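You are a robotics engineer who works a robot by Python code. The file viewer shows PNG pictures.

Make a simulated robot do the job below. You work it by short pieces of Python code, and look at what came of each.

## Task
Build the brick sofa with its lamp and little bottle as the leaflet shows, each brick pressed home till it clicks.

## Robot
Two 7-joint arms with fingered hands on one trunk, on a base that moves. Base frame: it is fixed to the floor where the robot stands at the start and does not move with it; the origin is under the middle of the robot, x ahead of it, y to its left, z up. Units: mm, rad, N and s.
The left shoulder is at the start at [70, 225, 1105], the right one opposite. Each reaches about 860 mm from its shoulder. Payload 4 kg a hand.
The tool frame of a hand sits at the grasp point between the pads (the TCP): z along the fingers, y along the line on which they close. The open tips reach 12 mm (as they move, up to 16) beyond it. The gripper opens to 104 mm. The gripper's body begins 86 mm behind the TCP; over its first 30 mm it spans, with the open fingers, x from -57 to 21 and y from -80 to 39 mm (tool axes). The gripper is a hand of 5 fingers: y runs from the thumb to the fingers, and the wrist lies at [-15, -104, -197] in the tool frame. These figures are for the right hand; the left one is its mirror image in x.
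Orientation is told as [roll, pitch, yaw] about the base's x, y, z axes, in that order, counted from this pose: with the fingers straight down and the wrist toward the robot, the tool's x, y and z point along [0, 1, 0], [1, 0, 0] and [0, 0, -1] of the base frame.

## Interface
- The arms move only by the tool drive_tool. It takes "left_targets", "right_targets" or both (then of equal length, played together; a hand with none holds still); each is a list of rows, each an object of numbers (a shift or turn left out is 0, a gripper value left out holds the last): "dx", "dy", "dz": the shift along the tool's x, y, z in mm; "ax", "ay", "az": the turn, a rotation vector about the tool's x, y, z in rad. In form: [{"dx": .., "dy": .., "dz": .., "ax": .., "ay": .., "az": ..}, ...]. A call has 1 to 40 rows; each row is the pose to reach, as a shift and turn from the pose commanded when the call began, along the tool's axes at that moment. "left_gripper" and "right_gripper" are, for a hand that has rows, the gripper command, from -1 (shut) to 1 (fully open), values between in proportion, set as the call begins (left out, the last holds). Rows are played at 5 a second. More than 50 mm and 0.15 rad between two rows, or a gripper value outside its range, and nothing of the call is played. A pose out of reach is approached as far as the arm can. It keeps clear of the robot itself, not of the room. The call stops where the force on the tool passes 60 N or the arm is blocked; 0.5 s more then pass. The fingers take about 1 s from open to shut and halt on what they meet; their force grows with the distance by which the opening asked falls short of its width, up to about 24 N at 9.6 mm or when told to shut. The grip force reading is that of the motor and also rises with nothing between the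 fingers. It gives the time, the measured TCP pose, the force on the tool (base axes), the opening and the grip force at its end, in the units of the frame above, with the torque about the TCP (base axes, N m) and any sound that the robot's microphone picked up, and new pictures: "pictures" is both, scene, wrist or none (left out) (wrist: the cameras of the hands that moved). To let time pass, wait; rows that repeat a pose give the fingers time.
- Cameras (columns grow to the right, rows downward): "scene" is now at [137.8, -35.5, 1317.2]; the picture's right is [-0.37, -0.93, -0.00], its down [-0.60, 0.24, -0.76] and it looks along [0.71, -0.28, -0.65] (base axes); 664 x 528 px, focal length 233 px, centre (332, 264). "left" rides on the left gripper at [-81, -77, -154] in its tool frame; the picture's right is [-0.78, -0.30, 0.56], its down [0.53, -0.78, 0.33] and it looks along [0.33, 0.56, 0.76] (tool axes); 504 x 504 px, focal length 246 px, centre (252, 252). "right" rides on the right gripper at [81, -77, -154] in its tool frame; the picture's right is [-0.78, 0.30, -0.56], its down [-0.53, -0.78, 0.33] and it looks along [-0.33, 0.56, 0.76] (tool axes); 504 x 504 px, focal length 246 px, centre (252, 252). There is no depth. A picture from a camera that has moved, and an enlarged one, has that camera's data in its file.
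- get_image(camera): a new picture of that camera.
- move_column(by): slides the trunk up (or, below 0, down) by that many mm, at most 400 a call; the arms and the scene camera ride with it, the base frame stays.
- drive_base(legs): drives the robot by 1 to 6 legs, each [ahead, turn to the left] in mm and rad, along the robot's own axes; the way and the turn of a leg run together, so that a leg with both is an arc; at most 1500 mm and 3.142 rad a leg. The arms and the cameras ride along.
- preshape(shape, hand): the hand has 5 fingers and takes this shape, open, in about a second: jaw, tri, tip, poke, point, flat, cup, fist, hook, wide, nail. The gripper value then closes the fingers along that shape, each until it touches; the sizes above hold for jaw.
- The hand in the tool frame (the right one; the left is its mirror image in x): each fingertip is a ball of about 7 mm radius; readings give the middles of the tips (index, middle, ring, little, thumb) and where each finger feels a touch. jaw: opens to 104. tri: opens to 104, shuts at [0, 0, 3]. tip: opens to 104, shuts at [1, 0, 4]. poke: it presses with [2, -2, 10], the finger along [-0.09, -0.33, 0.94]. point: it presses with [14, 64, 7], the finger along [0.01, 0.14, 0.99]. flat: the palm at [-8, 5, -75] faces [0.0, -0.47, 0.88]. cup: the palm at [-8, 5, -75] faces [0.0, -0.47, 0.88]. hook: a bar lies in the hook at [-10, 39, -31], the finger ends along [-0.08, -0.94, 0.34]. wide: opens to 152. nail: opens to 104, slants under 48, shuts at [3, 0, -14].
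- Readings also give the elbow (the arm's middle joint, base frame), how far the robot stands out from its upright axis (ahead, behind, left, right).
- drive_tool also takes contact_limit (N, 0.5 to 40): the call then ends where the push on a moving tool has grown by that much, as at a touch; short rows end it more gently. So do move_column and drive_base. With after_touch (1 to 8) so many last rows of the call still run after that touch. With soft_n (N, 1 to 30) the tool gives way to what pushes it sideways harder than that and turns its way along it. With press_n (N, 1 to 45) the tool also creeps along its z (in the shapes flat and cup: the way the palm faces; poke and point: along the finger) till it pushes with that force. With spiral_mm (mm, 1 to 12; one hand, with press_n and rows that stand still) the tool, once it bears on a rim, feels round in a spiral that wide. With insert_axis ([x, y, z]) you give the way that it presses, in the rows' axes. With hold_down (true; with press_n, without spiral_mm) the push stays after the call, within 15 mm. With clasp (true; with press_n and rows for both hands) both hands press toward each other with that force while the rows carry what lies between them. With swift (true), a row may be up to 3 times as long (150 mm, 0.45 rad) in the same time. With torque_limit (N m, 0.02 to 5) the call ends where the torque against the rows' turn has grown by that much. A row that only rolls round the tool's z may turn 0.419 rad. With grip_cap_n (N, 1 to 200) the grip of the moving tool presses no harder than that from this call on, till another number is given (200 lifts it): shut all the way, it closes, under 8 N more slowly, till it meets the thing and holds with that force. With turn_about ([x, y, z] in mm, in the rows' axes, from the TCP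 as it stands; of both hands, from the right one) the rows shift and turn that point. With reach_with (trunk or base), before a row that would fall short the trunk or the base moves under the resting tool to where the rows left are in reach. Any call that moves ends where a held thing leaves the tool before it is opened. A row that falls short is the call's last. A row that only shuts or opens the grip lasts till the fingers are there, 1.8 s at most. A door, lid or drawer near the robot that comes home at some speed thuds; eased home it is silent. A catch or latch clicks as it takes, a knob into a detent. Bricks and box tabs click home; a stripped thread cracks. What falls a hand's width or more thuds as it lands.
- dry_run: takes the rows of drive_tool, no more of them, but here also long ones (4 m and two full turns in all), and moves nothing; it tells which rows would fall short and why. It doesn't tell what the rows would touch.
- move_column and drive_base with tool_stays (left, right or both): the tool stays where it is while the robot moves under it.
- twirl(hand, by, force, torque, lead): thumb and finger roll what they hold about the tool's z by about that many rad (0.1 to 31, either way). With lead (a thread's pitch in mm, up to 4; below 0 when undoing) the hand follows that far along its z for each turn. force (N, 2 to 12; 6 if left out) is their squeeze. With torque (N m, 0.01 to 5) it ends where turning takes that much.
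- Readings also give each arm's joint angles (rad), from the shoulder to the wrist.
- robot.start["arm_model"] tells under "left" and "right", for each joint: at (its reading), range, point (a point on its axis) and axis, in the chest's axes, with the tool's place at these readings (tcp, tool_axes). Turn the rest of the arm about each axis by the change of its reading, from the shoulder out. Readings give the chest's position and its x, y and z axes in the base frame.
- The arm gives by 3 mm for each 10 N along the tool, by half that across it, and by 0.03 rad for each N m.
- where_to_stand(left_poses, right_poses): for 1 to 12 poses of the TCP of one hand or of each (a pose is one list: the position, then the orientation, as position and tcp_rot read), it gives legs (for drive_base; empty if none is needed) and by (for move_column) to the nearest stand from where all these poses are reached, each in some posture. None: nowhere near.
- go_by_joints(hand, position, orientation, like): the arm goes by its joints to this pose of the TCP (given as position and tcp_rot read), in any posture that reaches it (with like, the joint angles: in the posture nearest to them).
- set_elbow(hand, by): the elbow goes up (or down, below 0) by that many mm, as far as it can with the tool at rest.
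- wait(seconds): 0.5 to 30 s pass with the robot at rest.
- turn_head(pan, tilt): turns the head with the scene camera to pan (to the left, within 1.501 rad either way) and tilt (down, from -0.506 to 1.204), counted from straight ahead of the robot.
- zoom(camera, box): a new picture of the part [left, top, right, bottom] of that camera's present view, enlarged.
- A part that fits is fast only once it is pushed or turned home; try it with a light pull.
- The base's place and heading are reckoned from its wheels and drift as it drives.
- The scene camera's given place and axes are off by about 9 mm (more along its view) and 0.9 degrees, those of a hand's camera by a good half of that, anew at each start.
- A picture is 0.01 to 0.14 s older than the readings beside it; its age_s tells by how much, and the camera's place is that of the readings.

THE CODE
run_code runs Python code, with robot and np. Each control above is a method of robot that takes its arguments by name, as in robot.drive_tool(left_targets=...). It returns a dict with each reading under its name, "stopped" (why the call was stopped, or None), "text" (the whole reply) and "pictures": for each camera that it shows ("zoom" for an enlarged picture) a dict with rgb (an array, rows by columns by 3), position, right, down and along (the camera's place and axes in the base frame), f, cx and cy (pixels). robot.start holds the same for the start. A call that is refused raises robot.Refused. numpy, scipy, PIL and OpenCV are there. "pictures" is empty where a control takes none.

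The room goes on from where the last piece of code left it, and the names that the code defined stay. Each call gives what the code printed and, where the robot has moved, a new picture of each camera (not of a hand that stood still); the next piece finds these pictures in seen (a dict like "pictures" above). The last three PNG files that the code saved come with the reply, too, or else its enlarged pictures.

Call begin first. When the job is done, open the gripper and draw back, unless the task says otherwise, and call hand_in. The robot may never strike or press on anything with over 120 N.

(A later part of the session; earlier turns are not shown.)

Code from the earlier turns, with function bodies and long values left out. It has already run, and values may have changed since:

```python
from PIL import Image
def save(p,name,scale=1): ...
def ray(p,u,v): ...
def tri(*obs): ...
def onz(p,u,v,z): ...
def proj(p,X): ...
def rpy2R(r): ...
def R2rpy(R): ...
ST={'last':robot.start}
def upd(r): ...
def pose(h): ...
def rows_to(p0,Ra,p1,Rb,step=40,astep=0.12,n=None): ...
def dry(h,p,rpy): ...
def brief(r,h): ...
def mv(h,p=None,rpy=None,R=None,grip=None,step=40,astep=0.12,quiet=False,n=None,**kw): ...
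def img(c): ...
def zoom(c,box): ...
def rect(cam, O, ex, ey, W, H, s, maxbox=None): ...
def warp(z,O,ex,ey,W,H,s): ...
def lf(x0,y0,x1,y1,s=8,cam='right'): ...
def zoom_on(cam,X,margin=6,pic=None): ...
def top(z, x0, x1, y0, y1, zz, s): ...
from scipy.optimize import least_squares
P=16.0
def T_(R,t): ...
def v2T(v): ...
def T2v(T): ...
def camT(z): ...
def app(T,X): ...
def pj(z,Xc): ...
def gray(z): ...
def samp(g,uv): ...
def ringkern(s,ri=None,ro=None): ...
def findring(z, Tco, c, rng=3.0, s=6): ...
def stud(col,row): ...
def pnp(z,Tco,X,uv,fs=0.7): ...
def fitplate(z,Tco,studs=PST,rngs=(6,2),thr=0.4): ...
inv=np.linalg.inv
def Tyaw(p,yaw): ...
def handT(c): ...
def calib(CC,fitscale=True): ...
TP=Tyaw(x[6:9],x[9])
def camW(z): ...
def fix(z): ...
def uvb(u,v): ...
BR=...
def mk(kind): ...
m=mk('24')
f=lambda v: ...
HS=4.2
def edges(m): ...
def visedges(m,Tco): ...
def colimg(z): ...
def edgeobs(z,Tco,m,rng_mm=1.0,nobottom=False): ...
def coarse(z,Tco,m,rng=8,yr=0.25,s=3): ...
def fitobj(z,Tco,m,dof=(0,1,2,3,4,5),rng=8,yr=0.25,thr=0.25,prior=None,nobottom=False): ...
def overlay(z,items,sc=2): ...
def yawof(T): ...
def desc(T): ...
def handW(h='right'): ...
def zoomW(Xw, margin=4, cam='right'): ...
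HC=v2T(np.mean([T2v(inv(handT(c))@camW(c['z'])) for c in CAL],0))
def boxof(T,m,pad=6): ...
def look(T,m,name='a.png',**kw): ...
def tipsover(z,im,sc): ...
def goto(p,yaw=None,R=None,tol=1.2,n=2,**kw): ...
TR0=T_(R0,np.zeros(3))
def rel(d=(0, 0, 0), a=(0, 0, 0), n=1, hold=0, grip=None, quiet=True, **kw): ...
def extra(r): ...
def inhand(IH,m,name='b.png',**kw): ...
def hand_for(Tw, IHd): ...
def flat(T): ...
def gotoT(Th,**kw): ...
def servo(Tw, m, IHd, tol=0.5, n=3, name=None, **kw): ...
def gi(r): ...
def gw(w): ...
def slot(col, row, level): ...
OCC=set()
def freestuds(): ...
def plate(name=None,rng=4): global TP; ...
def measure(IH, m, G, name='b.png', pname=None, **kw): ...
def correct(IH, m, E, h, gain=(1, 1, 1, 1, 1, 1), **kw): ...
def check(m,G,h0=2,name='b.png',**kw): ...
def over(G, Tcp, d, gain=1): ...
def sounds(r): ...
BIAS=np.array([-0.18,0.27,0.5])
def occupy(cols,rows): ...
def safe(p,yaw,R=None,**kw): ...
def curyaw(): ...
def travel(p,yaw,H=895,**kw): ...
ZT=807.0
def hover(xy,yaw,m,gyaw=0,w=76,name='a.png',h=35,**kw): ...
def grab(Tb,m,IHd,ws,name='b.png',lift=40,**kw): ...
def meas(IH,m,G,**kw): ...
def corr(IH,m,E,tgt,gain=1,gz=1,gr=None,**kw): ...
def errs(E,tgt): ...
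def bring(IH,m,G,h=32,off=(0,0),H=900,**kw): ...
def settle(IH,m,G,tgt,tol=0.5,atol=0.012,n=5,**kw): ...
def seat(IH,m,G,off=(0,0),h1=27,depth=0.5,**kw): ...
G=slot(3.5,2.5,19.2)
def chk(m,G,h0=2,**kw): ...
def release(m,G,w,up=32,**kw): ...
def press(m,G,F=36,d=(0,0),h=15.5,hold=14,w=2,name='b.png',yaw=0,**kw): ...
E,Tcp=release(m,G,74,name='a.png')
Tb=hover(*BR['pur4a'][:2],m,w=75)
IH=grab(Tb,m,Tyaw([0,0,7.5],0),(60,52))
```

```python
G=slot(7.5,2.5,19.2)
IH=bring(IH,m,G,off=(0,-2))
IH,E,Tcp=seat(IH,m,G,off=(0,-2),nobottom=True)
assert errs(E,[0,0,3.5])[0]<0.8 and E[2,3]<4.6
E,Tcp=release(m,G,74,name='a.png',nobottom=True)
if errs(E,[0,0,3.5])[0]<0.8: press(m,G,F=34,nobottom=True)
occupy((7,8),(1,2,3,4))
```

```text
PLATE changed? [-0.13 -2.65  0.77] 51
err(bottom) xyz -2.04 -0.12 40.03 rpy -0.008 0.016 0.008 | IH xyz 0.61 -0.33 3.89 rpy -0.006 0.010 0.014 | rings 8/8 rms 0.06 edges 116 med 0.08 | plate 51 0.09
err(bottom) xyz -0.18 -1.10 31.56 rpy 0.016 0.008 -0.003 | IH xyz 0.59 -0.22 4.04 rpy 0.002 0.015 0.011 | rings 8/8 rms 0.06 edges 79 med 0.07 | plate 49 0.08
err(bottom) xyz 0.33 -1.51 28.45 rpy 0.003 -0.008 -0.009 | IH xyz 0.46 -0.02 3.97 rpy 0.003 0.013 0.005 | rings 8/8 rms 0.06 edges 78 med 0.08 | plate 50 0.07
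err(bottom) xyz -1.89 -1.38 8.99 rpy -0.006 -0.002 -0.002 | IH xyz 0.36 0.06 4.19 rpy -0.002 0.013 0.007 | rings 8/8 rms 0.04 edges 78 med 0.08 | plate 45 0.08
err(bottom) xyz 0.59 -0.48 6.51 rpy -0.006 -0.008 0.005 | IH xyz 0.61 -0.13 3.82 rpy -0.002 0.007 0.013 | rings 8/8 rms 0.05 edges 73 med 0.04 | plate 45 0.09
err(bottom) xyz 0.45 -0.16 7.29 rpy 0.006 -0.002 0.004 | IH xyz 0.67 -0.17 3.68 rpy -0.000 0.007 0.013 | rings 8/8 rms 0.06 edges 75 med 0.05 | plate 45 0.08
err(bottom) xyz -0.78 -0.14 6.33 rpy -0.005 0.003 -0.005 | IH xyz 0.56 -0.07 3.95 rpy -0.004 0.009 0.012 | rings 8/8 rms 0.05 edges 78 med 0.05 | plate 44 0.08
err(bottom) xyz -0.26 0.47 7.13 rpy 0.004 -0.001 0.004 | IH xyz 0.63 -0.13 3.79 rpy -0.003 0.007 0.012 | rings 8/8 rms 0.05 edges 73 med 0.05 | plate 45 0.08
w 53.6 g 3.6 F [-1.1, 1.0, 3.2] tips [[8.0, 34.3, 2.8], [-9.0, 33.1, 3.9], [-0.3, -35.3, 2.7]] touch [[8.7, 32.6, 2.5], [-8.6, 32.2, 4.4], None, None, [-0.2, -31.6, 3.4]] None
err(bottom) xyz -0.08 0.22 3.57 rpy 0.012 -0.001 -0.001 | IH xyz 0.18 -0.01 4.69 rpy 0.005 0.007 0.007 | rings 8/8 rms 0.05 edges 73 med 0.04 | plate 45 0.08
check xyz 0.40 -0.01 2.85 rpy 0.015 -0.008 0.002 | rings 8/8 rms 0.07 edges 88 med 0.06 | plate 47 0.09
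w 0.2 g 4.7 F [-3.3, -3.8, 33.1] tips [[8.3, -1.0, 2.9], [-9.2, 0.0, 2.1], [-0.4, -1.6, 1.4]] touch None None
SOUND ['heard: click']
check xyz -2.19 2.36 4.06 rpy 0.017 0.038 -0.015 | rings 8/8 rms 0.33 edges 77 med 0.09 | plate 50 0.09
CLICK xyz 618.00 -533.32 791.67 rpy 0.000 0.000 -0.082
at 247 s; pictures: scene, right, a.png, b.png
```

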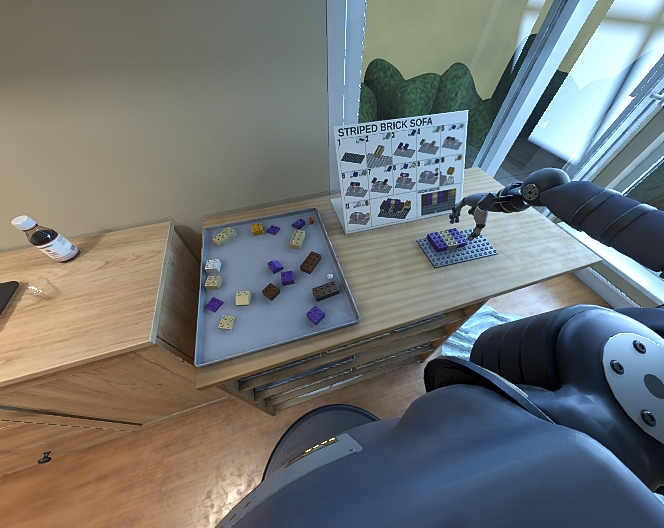

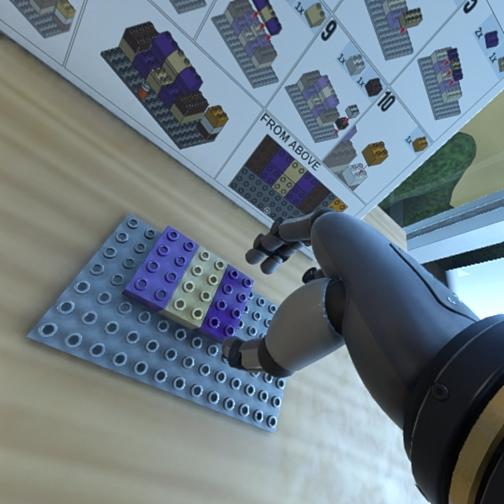

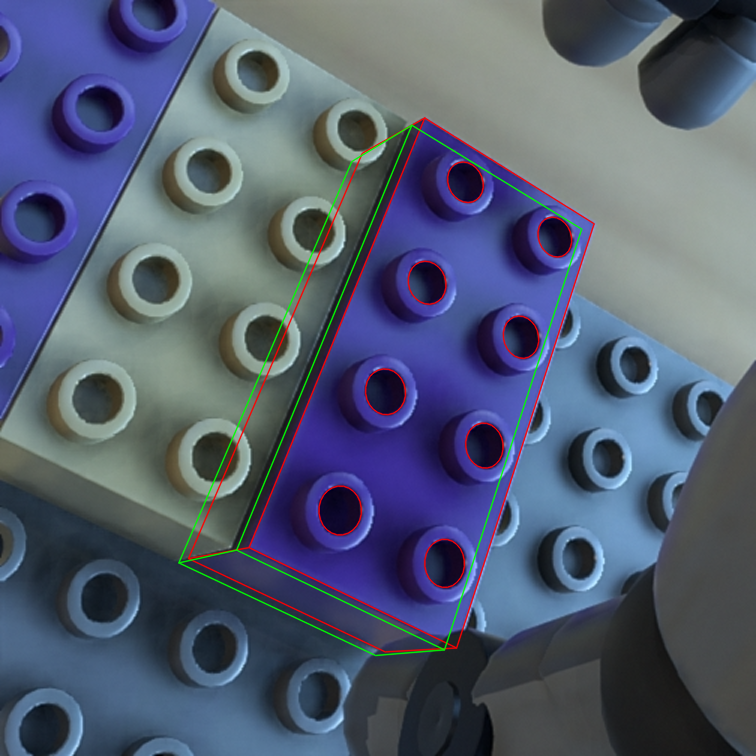

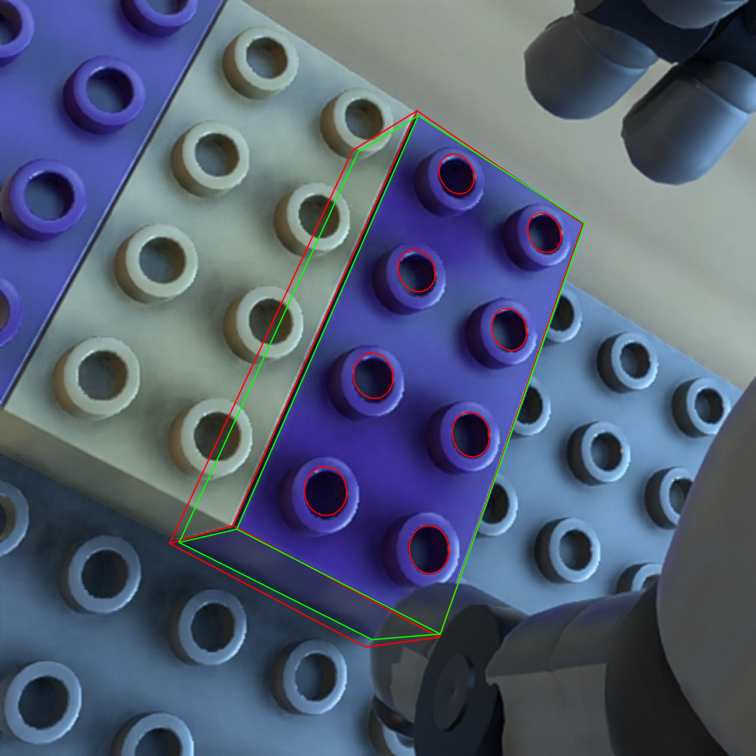

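```python
BUILT=[]   # (name, model, pose in plate frame)
OCCL=[]
def setoccl(Tcp,skip=None):
    OCCL.clear()
    if Tcp is None: return
    for n,mm,g in BUILT:
        if skip is not None and np.allclose(g,skip): continue
        a=mm['nx']*8-.6;b=mm['ny']*8-.6
        OCCL.append((inv(Tcp@g),np.array([-a if mm['kind']!='sl' else 0,-b,-HS-mm['H']]),np.array([a,b,-HS+0.0])))
def hidden(Xc):
    Xc=np.atleast_2d(Xc); h=np.zeros(len(Xc),bool)
    for T,lo,hi in OCCL:
        o=T[:3,3]; d=app(T,Xc)-o; t1=(lo-o)/d;t2=(hi-o)/d
        tn=np.minimum(t1,t2).max(1);tf=np.maximum(t1,t2).min(1); h|=(tn<tf)&(tn<0.995)
    return h
def rob(r,c): return np.sign(r)*c*np.sqrt(np.log1p((r/c)**2))
def fitobj(z,Tco,m,dof=(0,1,2,3,4,5),rng=8,yr=0.25,thr=0.25,nobottom=False,we=0.35):
    if rng: Tco=coarse(z,Tco,m,rng,yr)
    dof=list(dof);T0=Tco.copy()
    for it,(rr,er) in enumerate([(2.0,0),(1.2,1.0),(1.0,0.6),(1.0,0.5)]):
        o=[(c,findring(z,Tco,c,rr)) for c in m['studs']]; o=[(c,q) for c,q in o if q and q[1]>thr]
        X=np.array([c for c,q in o]).reshape(-1,3);uv=np.array([q[0] for c,q in o]).reshape(-1,2)
        EX,EU,EN=edgeobs(z,Tco,m,er,nobottom) if er else (np.zeros((0,3)),np.zeros((0,2)),np.zeros((0,2)))
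        if len(EX):
            v=~(hidden(app(Tco,EX))|hidden(app(Tco,EX+[0,0,-1.0]))); EX,EU,EN=EX[v],EU[v],EN[v]
        k=Tco[2,3]/z['f']
        def T(v):
            w=np.zeros(6);w[dof]=v;return Tco@v2T(w)
        def res(v):
            t=T(v); return (pj(z,app(t,X))-uv).ravel()*k,((pj(z,app(t,EX))-EU)*EN).sum(1)*k,T2v(inv(T0)@t)
        def f(v):
            a,b,p=res(v); return np.r_[rob(a,0.6 if it==0 else 0.2),rob(b,0.12)*we,p*np.array([.01,.01,.01,.3,.3,.3])*(3 if it==0 else 1)]
        s=least_squares(f,np.zeros(len(dof)),x_scale=np.array([1,1,1,.03,.03,.03])[dof]); a,b,_=res(s.x); Tco=T(s.x)
    info='rings %d/%d rms %.2f edges %d med %.2f'%(len(X),len(m['studs']),np.sqrt((a**2).mean()) if len(a) else -1,(np.abs(b)<.25).sum(),np.median(np.abs(b)) if len(b) else -1)
    return Tco,info
_plate=plate
def plate(name=None,rng=4):
    o=_plate(name,rng); setoccl(o[0],CURG[0]); return o
CURG=[None]
_look=look
def look(*a,**k):
    setoccl(None); return _look(*a,**k)
def built(n,m,G):
    BUILT.append((n,m,G.copy()))
    if abs(G[2,3]-m['H'])<0.1:
        for s in app(G,mk('22' if m['kind']=='sl' else m['kind'])['studs']): OCC.add((int(round(7-s[1]/P)),int(round(4-s[0]/P))))
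m24=m
built('tan',m,slot(5.5,2.5,19.2));built('pur',m,slot(3.5,2.5,19.2))
E,Tcp=chk(m,G,0.5,name='c.png')
built('pur',m,G)
Tb=hover(*BR['tan4b'][:2],m,w=73)
save(zoom('right',[160,200,330,370]),'b.png',1.5)
```

```text
check xyz -0.03 0.05 0.02 rpy 0.000 0.001 -0.002 | rings 8/8 rms 0.02 edges 62 med 0.12 | plate 49 0.09
look xyz 799.46 -85.47 807.78 rpy -0.001 0.001 -0.530 rings 8/8 rms 0.05 edges 148 med 0.05
at 255 s; pictures: scene, right, c.png, a.png, b.png
```

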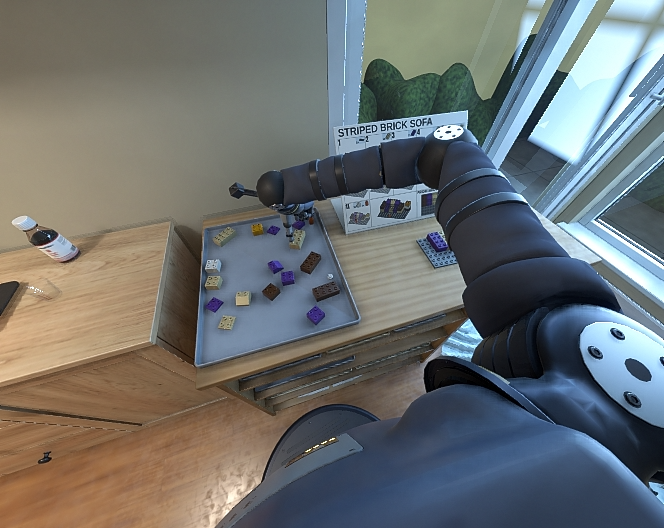

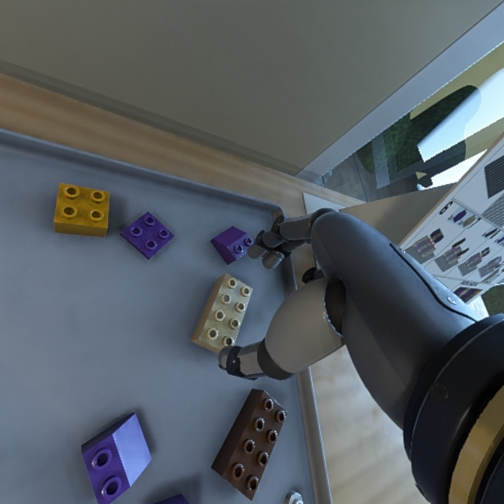

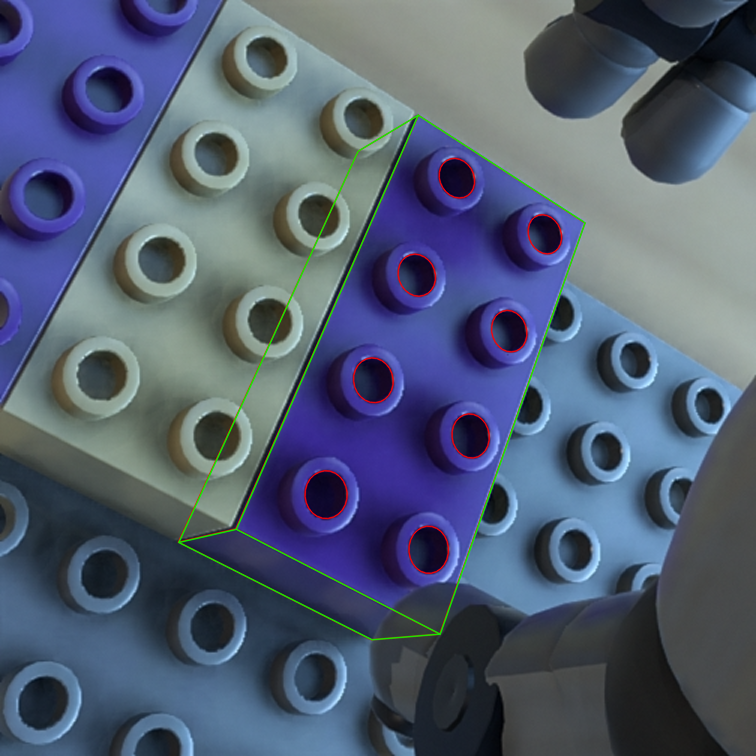

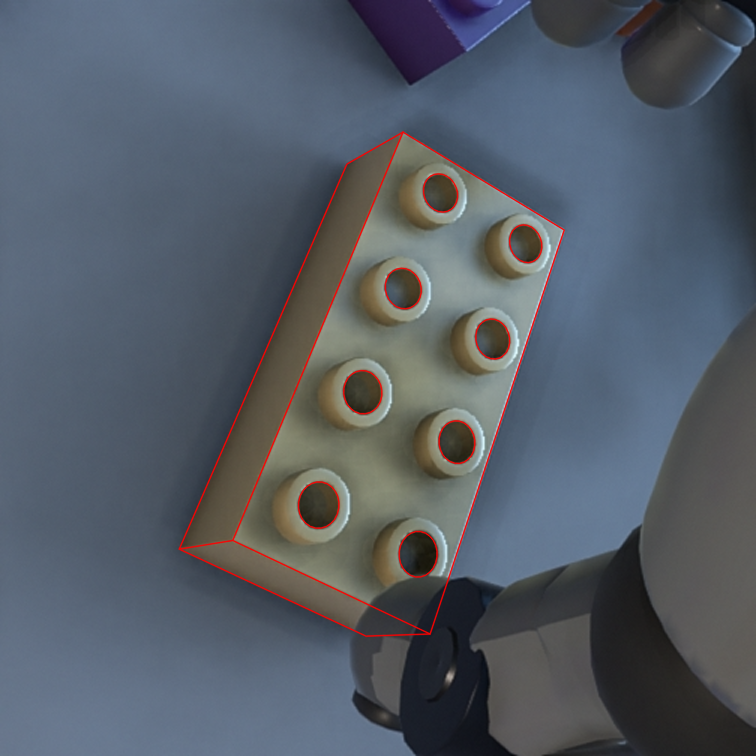

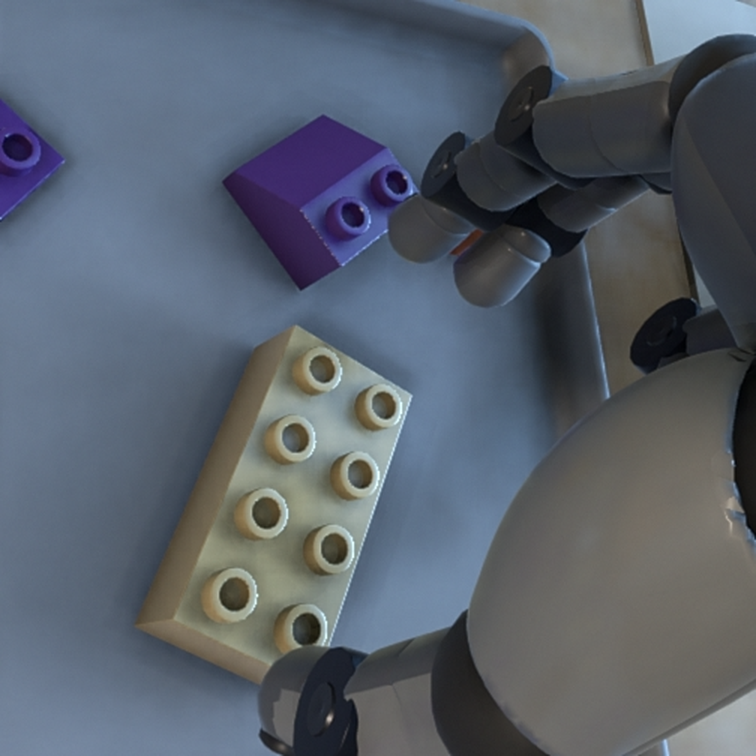

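```python
z=zoom('right',[160,200,330,370]); print(app(inv(Tb),onz(fix(z),301/1.5,290/1.5,784)))
IH=grab(Tb,m,Tyaw([1.5,0,7.5],0),(60,52))
```

```text
[ 50.6   10.86 -23.78]
look xyz 799.93 -84.92 807.66 rpy -0.000 -0.001 -0.527 rings 8/8 rms 0.04 edges 150 med 0.07
  off [1.52 2.75 0.43] -0.001
look xyz 801.56 -85.33 808.87 rpy -0.002 -0.001 -0.528 rings 8/8 rms 0.04 edges 145 med 0.07
  off [-0.03 -0.16 -0.08] -0.001
look xyz 799.03 -85.19 808.39 rpy -0.004 0.000 -0.528 rings 8/8 rms 0.05 edges 141 med 0.06
  off [-0.2  -0.84  0.27] -0.001
look xyz 799.92 -85.27 807.47 rpy -0.003 -0.001 -0.526 rings 8/8 rms 0.05 edges 144 med 0.06
  off [0.51 0.99 0.57] -0.0
look xyz 799.28 -85.54 807.56 rpy -0.007 0.001 -0.528 rings 8/8 rms 0.05 edges 145 med 0.06
  off [-0.37 -0.24  0.8 ] -0.001
w 54.2 g 4.2 F [0.8, 0.5, 2.2] tips [[9.2, 34.2, 3.5], [-8.3, 34.2, 4.2], [-0.8, -34.1, 3.4]] touch [[8.9, 29.5, 3.4], [-8.4, 32.0, 3.8], None, None, [0.4, -32.3, 2.9]] None
w 53.5 g 3.8 F [0.1, 0.2, 0.0] tips [[9.2, 34.2, 3.5], [-9.0, 33.8, 4.0], [-0.8, -34.1, 3.4]] touch [[8.4, 30.9, 4.4], [-8.2, 31.6, 4.0], None, None, [0.3, -32.1, 2.8]] None
inhand xyz 0.18 -1.42 5.96 rpy 0.014 0.003 0.032 rings 8/8 rms 0.05 edges 119 med 0.07
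at 265 s; pictures: scene, right, b.png
```

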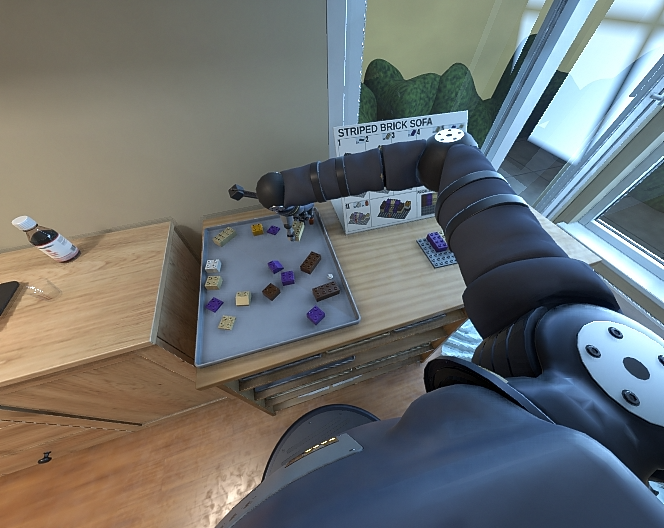

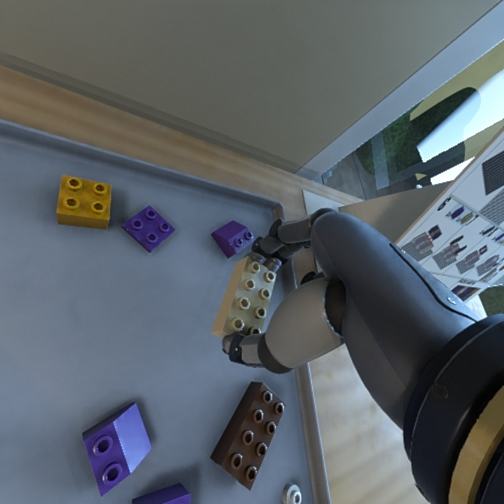

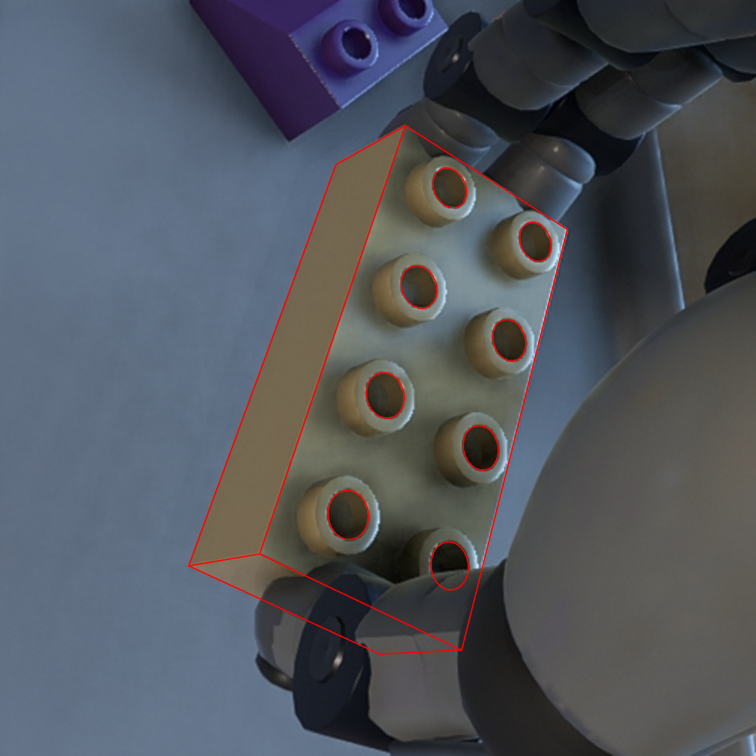

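```python
def place(IH,m,G,off,wrel,F,name,**kw):
    IH=bring(IH,m,G,off=off)
    IH,E,Tcp=seat(IH,m,G,off=off)
    assert errs(E,[0,0,3.5])[0]<0.8 and E[2,3]<4.6, 'not seated'
    E,Tcp=release(m,G,wrel,name='a.png')
    assert errs(E,[0,0,3.5])[0]<0.8 and E[2,3]<4.6, 'moved at release'
    if press(m,G,F=F,**kw): built(name,m,G)
G=slot(1.5,2.5,19.2)
place(IH,m,G,(0,2),74,34,'tan')
```

```text
err(bottom) xyz -0.94 2.78 44.20 rpy 0.018 0.005 0.002 | IH xyz 0.16 -1.22 6.19 rpy 0.016 0.006 0.031 | rings 8/8 rms 0.04 edges 126 med 0.06 | plate 55 0.06
err(bottom) xyz -0.83 2.51 32.20 rpy -0.000 0.001 0.002 | IH xyz 0.13 -1.18 6.28 rpy 0.017 0.007 0.031 | rings 8/8 rms 0.04 edges 128 med 0.07 | plate 48 0.04
err(bottom) xyz 0.21 2.17 28.09 rpy 0.000 0.002 0.001 | IH xyz 0.11 -1.17 6.29 rpy 0.017 0.007 0.030 | rings 8/8 rms 0.04 edges 127 med 0.07 | plate 50 0.04
err(bottom) xyz 0.97 2.04 9.36 rpy 0.001 0.002 0.002 | IH xyz 0.13 -1.18 6.25 rpy 0.018 0.007 0.031 | rings 8/8 rms 0.05 edges 128 med 0.06 | plate 46 0.05
err(bottom) xyz -0.38 1.60 8.69 rpy -0.018 0.009 0.002 | IH xyz -0.01 -1.42 6.66 rpy -0.002 0.014 0.032 | rings 8/8 rms 0.04 edges 129 med 0.06 | plate 42 0.04
err(bottom) xyz 0.06 0.85 6.40 rpy -0.013 -0.007 0.000 | IH xyz -0.07 -1.35 6.49 rpy -0.008 0.007 0.036 | rings 8/8 rms 0.04 edges 129 med 0.06 | plate 40 0.06
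PLATE changed? [-1.47 -0.01 -3.  ] 40
err(bottom) xyz -0.25 0.91 6.41 rpy 0.005 0.003 -0.005 | IH xyz -0.05 -1.14 6.50 rpy -0.002 0.011 0.031 | rings 8/8 rms 0.04 edges 128 med 0.05 | plate 40 0.05
err(bottom) xyz -0.29 0.93 6.52 rpy 0.005 0.004 -0.006 | IH xyz -0.09 -1.12 6.56 rpy -0.002 0.012 0.030 | rings 8/8 rms 0.04 edges 129 med 0.05 | plate 41 0.06
not settled
right p [649.9, -445.1, 807.2] rpy [0.003, -0.015, -0.111] F [0.0, 0.1, 1.7] w 53.6 g 4.0 stop stopped in row 6 (right hand): the force on the tool changed by as much as was asked; the commanded pose now lies on the row's line, as far along as the tool got {}
w 53.6 g 4.0 F [0.0, 0.1, 1.7] tips [[9.2, 33.6, 4.0], [-8.8, 34.5, 3.7], [0.2, -35.0, 3.3]] touch [[8.5, 31.3, 3.6], [-9.0, 31.7, 5.0], None, None, [-0.2, -31.8, 3.4]] stopped in row 6 (right hand): the force on the tool changed by as much as was asked; the commanded pose now lies on the row's line, as far along as the tool got
err(bottom) xyz -0.27 0.33 4.18 rpy 0.006 0.005 -0.002 | IH xyz -0.03 -1.03 6.90 rpy 0.001 0.017 0.029 | rings 8/8 rms 0.04 edges 128 med 0.06 | plate 40 0.05
check xyz -0.23 0.37 4.43 rpy 0.007 0.001 -0.000 | rings 8/8 rms 0.04 edges 147 med 0.06 | plate 47 0.04
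w 0.0 g 5.0 F [-2.1, 3.3, 34.4] tips [[6.8, -2.3, 2.2], [-10.2, -8.9, -3.2], [-1.2, 2.2, -1.1]] touch None None
SOUND ['heard: click']
PLATE changed? [-1.48 -3.76  0.95] 19
check xyz -0.16 0.32 0.55 rpy 0.004 0.002 -0.001 | rings 8/8 rms 0.05 edges 143 med 0.05 | plate 19 0.05
CLICK xyz 617.87 -536.85 791.02 rpy 0.000 0.000 -0.085
at 300 s; pictures: scene, right, a.png, b.png
```

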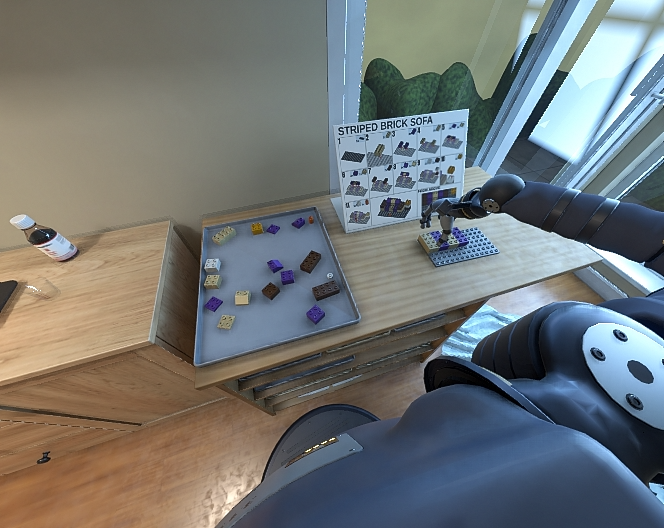

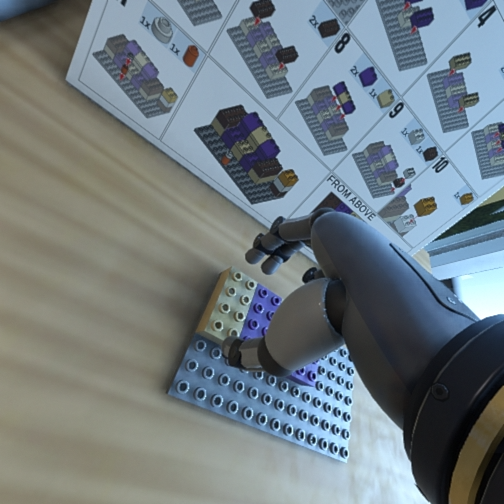

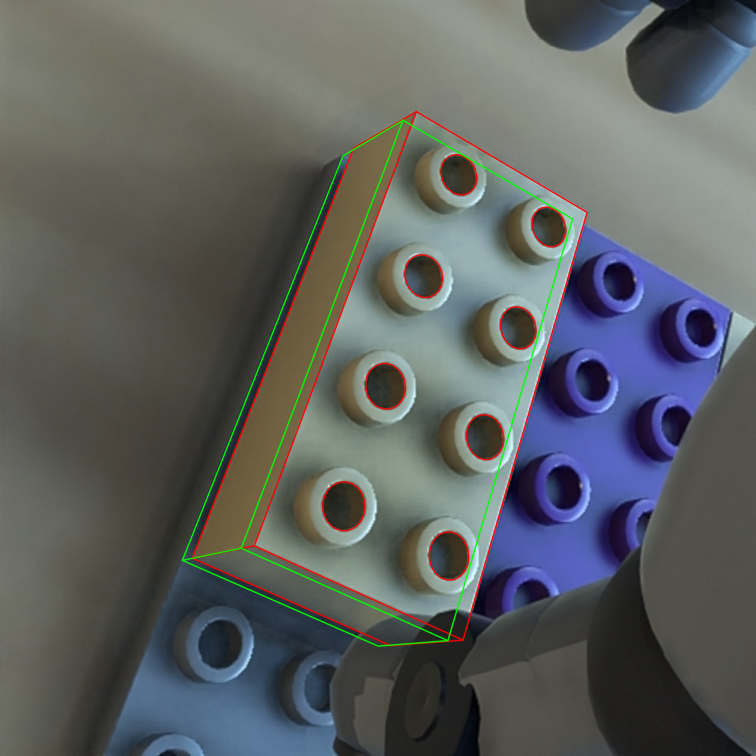

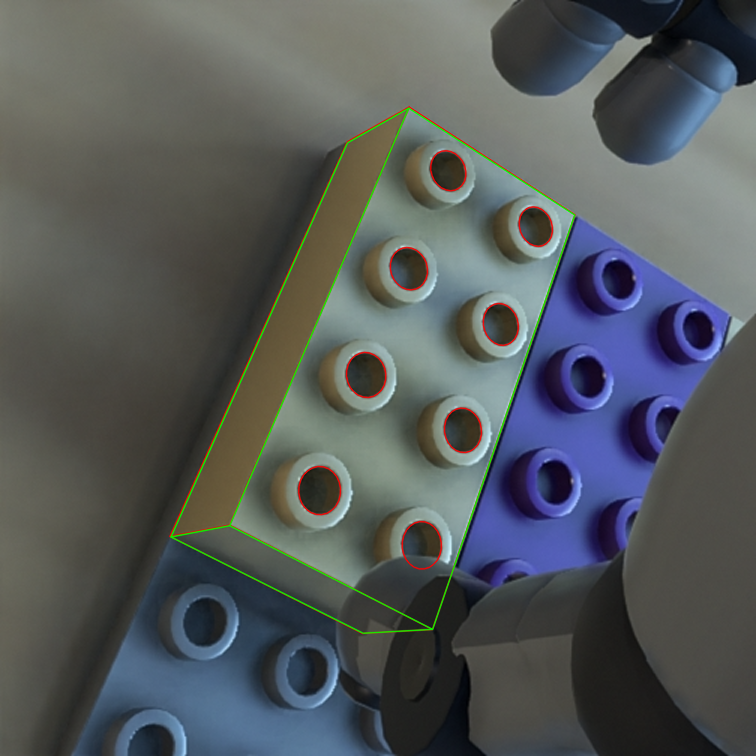

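```python
def _plate(name=None,rng=4):
    global TP
    S=freestuds(); z=zoomW(app(TP,S),10); Tco=inv(camW(z))@TP
    setoccl(Tco); S=S[~hidden(app(Tco,S))]
    Tco,X,uv,e=fitplate(z,Tco,S,rngs=(6,2,1.5),thr=0.25)
    ok=e<0.4; Tco,e2=pnp(z,Tco,X[ok],uv[ok],0.15)
    Tn=camW(z)@Tco; d=Tn[:3,3]-TP[:3,3]
    if np.abs(d).max()>3.5 or ok.sum()<15: print('PLATE changed?',d,ok.sum())
    if ok.sum()<10 or abs(Tn[2,3]-790.5)>5: raise RuntimeError('plate lost')
    TP=flat(Tn)
    if name: Image.fromarray(overlay(z,[(Tco,dict(studs=X[ok]),(255,0,0))],1.5)).save(name)
    return Tco,int(ok.sum()),float(np.median(e2))
print(plate()[1:],desc(TP))
Tb=hover(*BR['tan4a'][:2],m,gyaw=np.pi/2,w=42,h=45)
print(ST['last']['right_joint angles'])
z=zoom('right',[110,170,330,390]); Image.fromarray(top(fix(z),830,980,60,210,795,5)).save('b.png')
```

```text
(48, 0.03436024709034914) xyz 617.84 -536.85 790.96 rpy 0.000 0.000 -0.085
look xyz 886.02 124.84 807.28 rpy 0.007 0.000 -0.905 rings 7/8 rms 0.04 edges 141 med 0.04
[1.459, 0.079, -1.484, 0.737, 1.321, -0.899, 0.197]
at 308 s; pictures: scene, right, a.png, b.png
```

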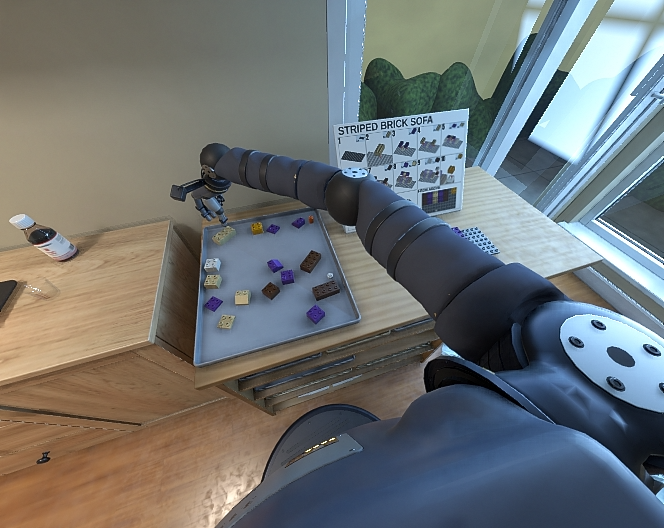

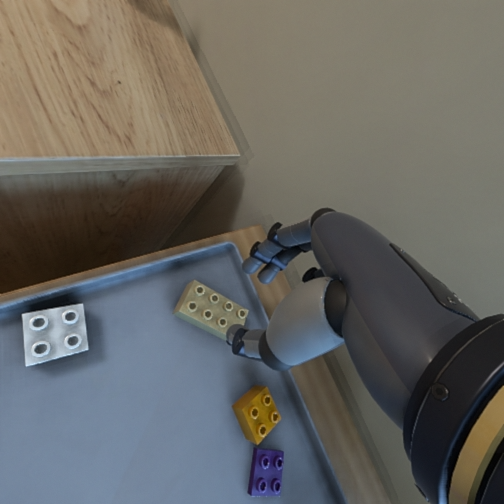

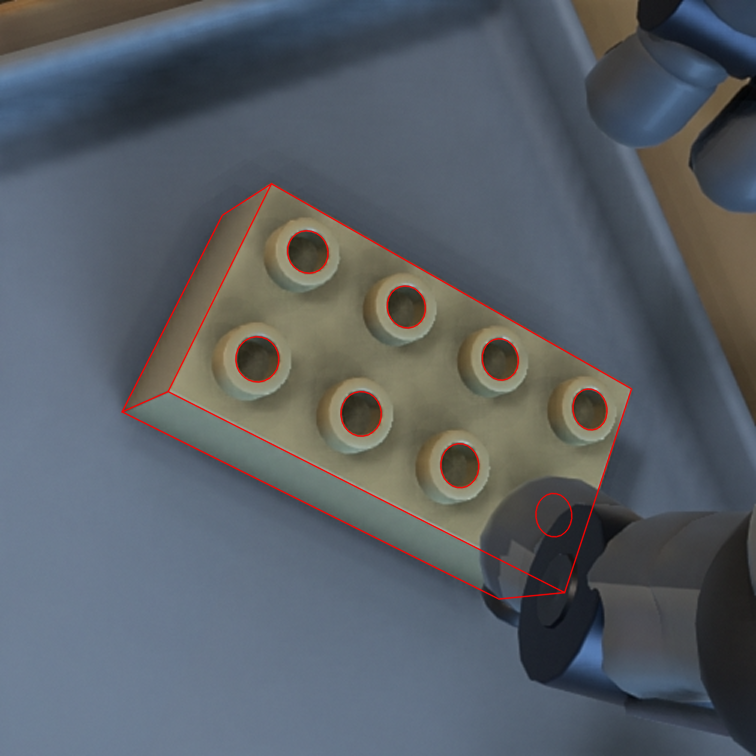

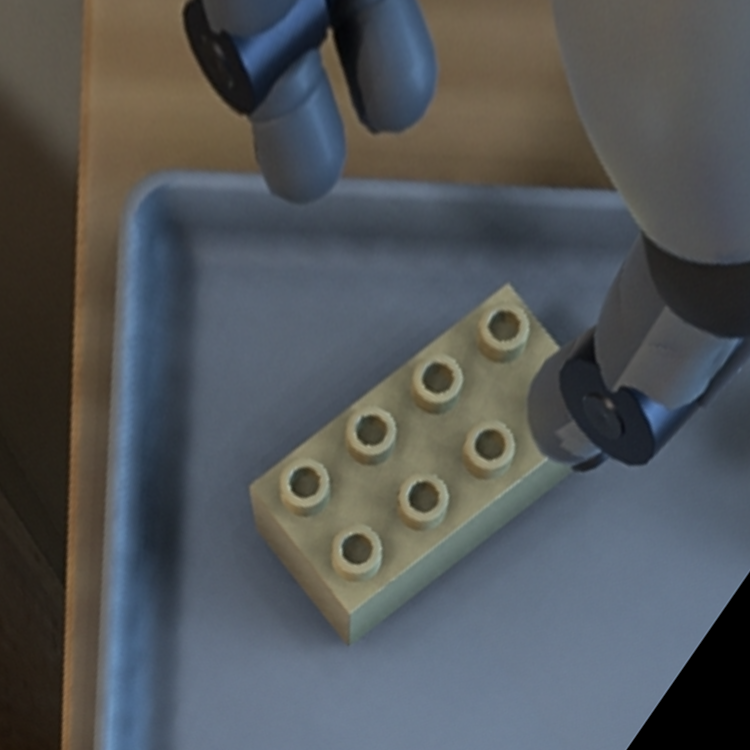

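```python
IH=grab(Tb,m,Tyaw([0,0,7.5],-np.pi/2),(28,21))
def setdown(IH,m,xy,yaw,w,name='c.png'):
    zt=ZT-19.2+m['H']
    Th=hand_for(Tyaw([xy[0],xy[1],zt+38],yaw),IH); safe(Th[:3,3],None,R=Th[:3,:3])
    IH=inhand(IH,m,None)
    Th=hand_for(Tyaw([xy[0],xy[1],zt+6],yaw),IH); gotoT(Th,contact_limit=3)
    r=rel((0,0,-7),n=7,contact_limit=2); gi(r); r=rel(grip=gw(w),hold=3); sounds(r); rel((0,0,35),n=3)
    return flat(look(Tyaw([xy[0],xy[1],zt],yaw),m,name=name)[0])
print(dry('right',[775,50,800],[0,0,1.37])['text'].split('\n')[0])
```

```text
look xyz 886.91 126.19 808.75 rpy 0.008 -0.001 -0.906 rings 8/8 rms 0.04 edges 138 med 0.04
  off [ 1.75  0.39 -0.58] 0.001
look xyz 886.33 124.94 807.66 rpy 0.008 -0.001 -0.906 rings 8/8 rms 0.04 edges 121 med 0.04
  off [ 0.01 -0.37 -0.11] 0.001
look xyz 886.35 123.92 807.06 rpy 0.007 -0.002 -0.909 rings 7/8 rms 0.04 edges 120 med 0.04
  off [ 0.74  0.06 -0.17] -0.0
w 26.6 g 13.3 F [-0.3, 0.0, 0.4] tips [[7.8, 20.1, 4.2], [-9.0, 20.3, 2.3], [0.5, -20.9, 2.6]] touch [[7.9, 14.6, 4.1], [-9.3, 16.4, 3.1], None, None, [-0.1, -16.6, 2.9]] None
w 26.6 g 14.6 F [0.0, 0.1, 0.0] tips [[7.8, 20.1, 4.2], [-9.0, 20.3, 2.3], [0.5, -20.9, 2.6]] touch [[8.5, 14.9, 4.0], [-8.6, 16.6, 2.7], None, None, [0.1, -16.8, 3.0]] None
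inhand xyz -0.22 -0.36 7.69 rpy 0.001 0.003 -1.551 rings 7/8 rms 0.05 edges 97 med 0.07
every row is in reach
at 317 s; pictures: scene, right, b.png
```

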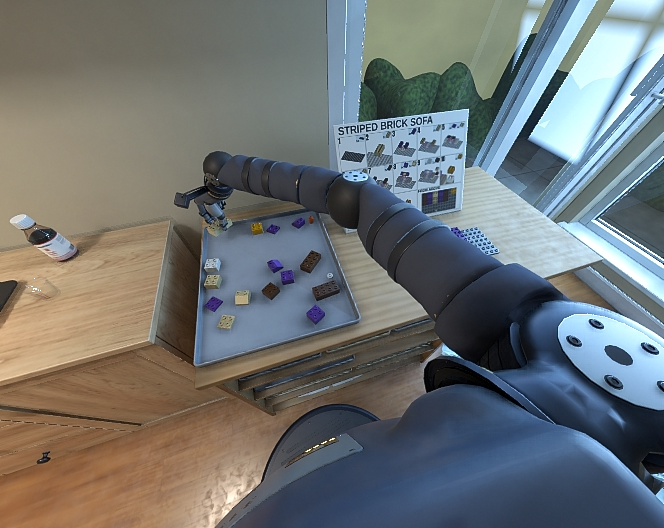

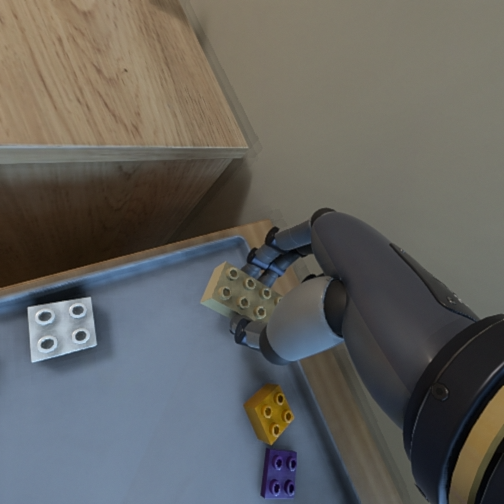

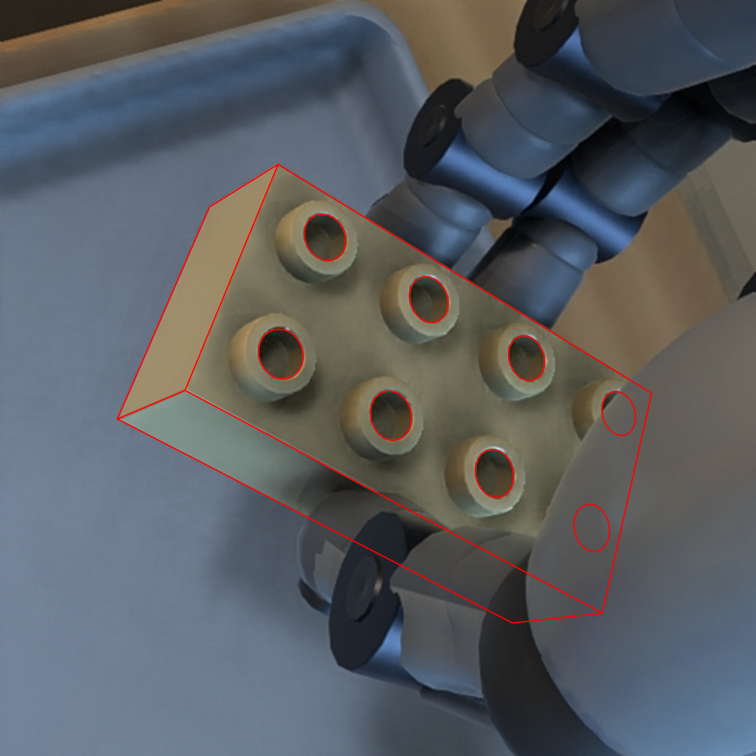

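```python
Tb=setdown(IH,m,(785,50),-0.2,44)
Tb=hover(Tb[:2,3],yawof(Tb),m,w=76)
IH=grab(Tb,m,Tyaw([0,0,7.5],0),(60,52))
```

```text
inhand xyz -0.20 -0.31 7.78 rpy -0.001 -0.003 -1.553 rings 6/8 rms 0.05 edges 105 med 0.04
w 26.8 g 14.9 F [0.4, 0.3, -1.3] tips [[8.9, 20.1, 4.0], [-9.0, 20.3, 2.3], [0.5, -20.9, 2.6]] touch [[8.4, 14.8, 3.3], [-8.6, 15.5, 3.5], None, None, [-0.5, -16.3, 2.8]] None
look xyz 783.69 48.74 807.55 rpy 0.004 -0.003 -0.186 rings 8/8 rms 0.03 edges 119 med 0.05
look xyz 783.86 50.27 807.10 rpy 0.000 -0.002 -0.184 rings 8/8 rms 0.03 edges 153 med 0.04
look xyz 783.92 48.84 807.00 rpy -0.001 -0.003 -0.185 rings 8/8 rms 0.03 edges 142 med 0.06
  off [-0.66  0.58  1.36] 0.003
look xyz 783.51 48.28 807.75 rpy -0.002 -0.003 -0.183 rings 8/8 rms 0.04 edges 146 med 0.05
  off [ 0.01 -0.78 -0.5 ] 0.003
look xyz 782.61 48.71 807.38 rpy -0.002 -0.002 -0.184 rings 8/8 rms 0.04 edges 145 med 0.06
  off [ 1.11 -0.66  0.26] 0.003
look xyz 782.70 48.48 807.62 rpy -0.003 -0.001 -0.185 rings 8/8 rms 0.04 edges 142 med 0.06
  off [-0.45  1.07  0.46] -0.006
look xyz 784.45 49.36 806.69 rpy -0.001 -0.003 -0.185 rings 8/8 rms 0.04 edges 144 med 0.06
  off [ 0.44 -0.75 -0.41] 0.003
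w 55.3 g 8.7 F [-0.6, 0.6, -0.2] tips [[8.3, 35.5, 4.0], [-8.7, 35.0, 3.6], [-0.4, -34.9, 3.2]] touch [[8.7, 30.0, 4.7], [-8.9, 31.2, 3.9], None, None, [0.2, -33.0, 3.1]] None
w 55.4 g 8.4 F [0.4, 0.2, -0.1] tips [[7.8, 36.0, 4.2], [-8.9, 34.9, 4.3], [-0.4, -34.9, 3.2]] touch [[8.3, 31.2, 3.7], [-9.6, 31.6, 3.8], None, None, [0.0, -32.5, 3.0]] None
inhand xyz -0.57 -0.95 7.15 rpy -0.012 0.000 0.004 rings 8/8 rms 0.06 edges 133 med 0.06
at 342 s; pictures: scene, right, c.png, a.png, b.png
```

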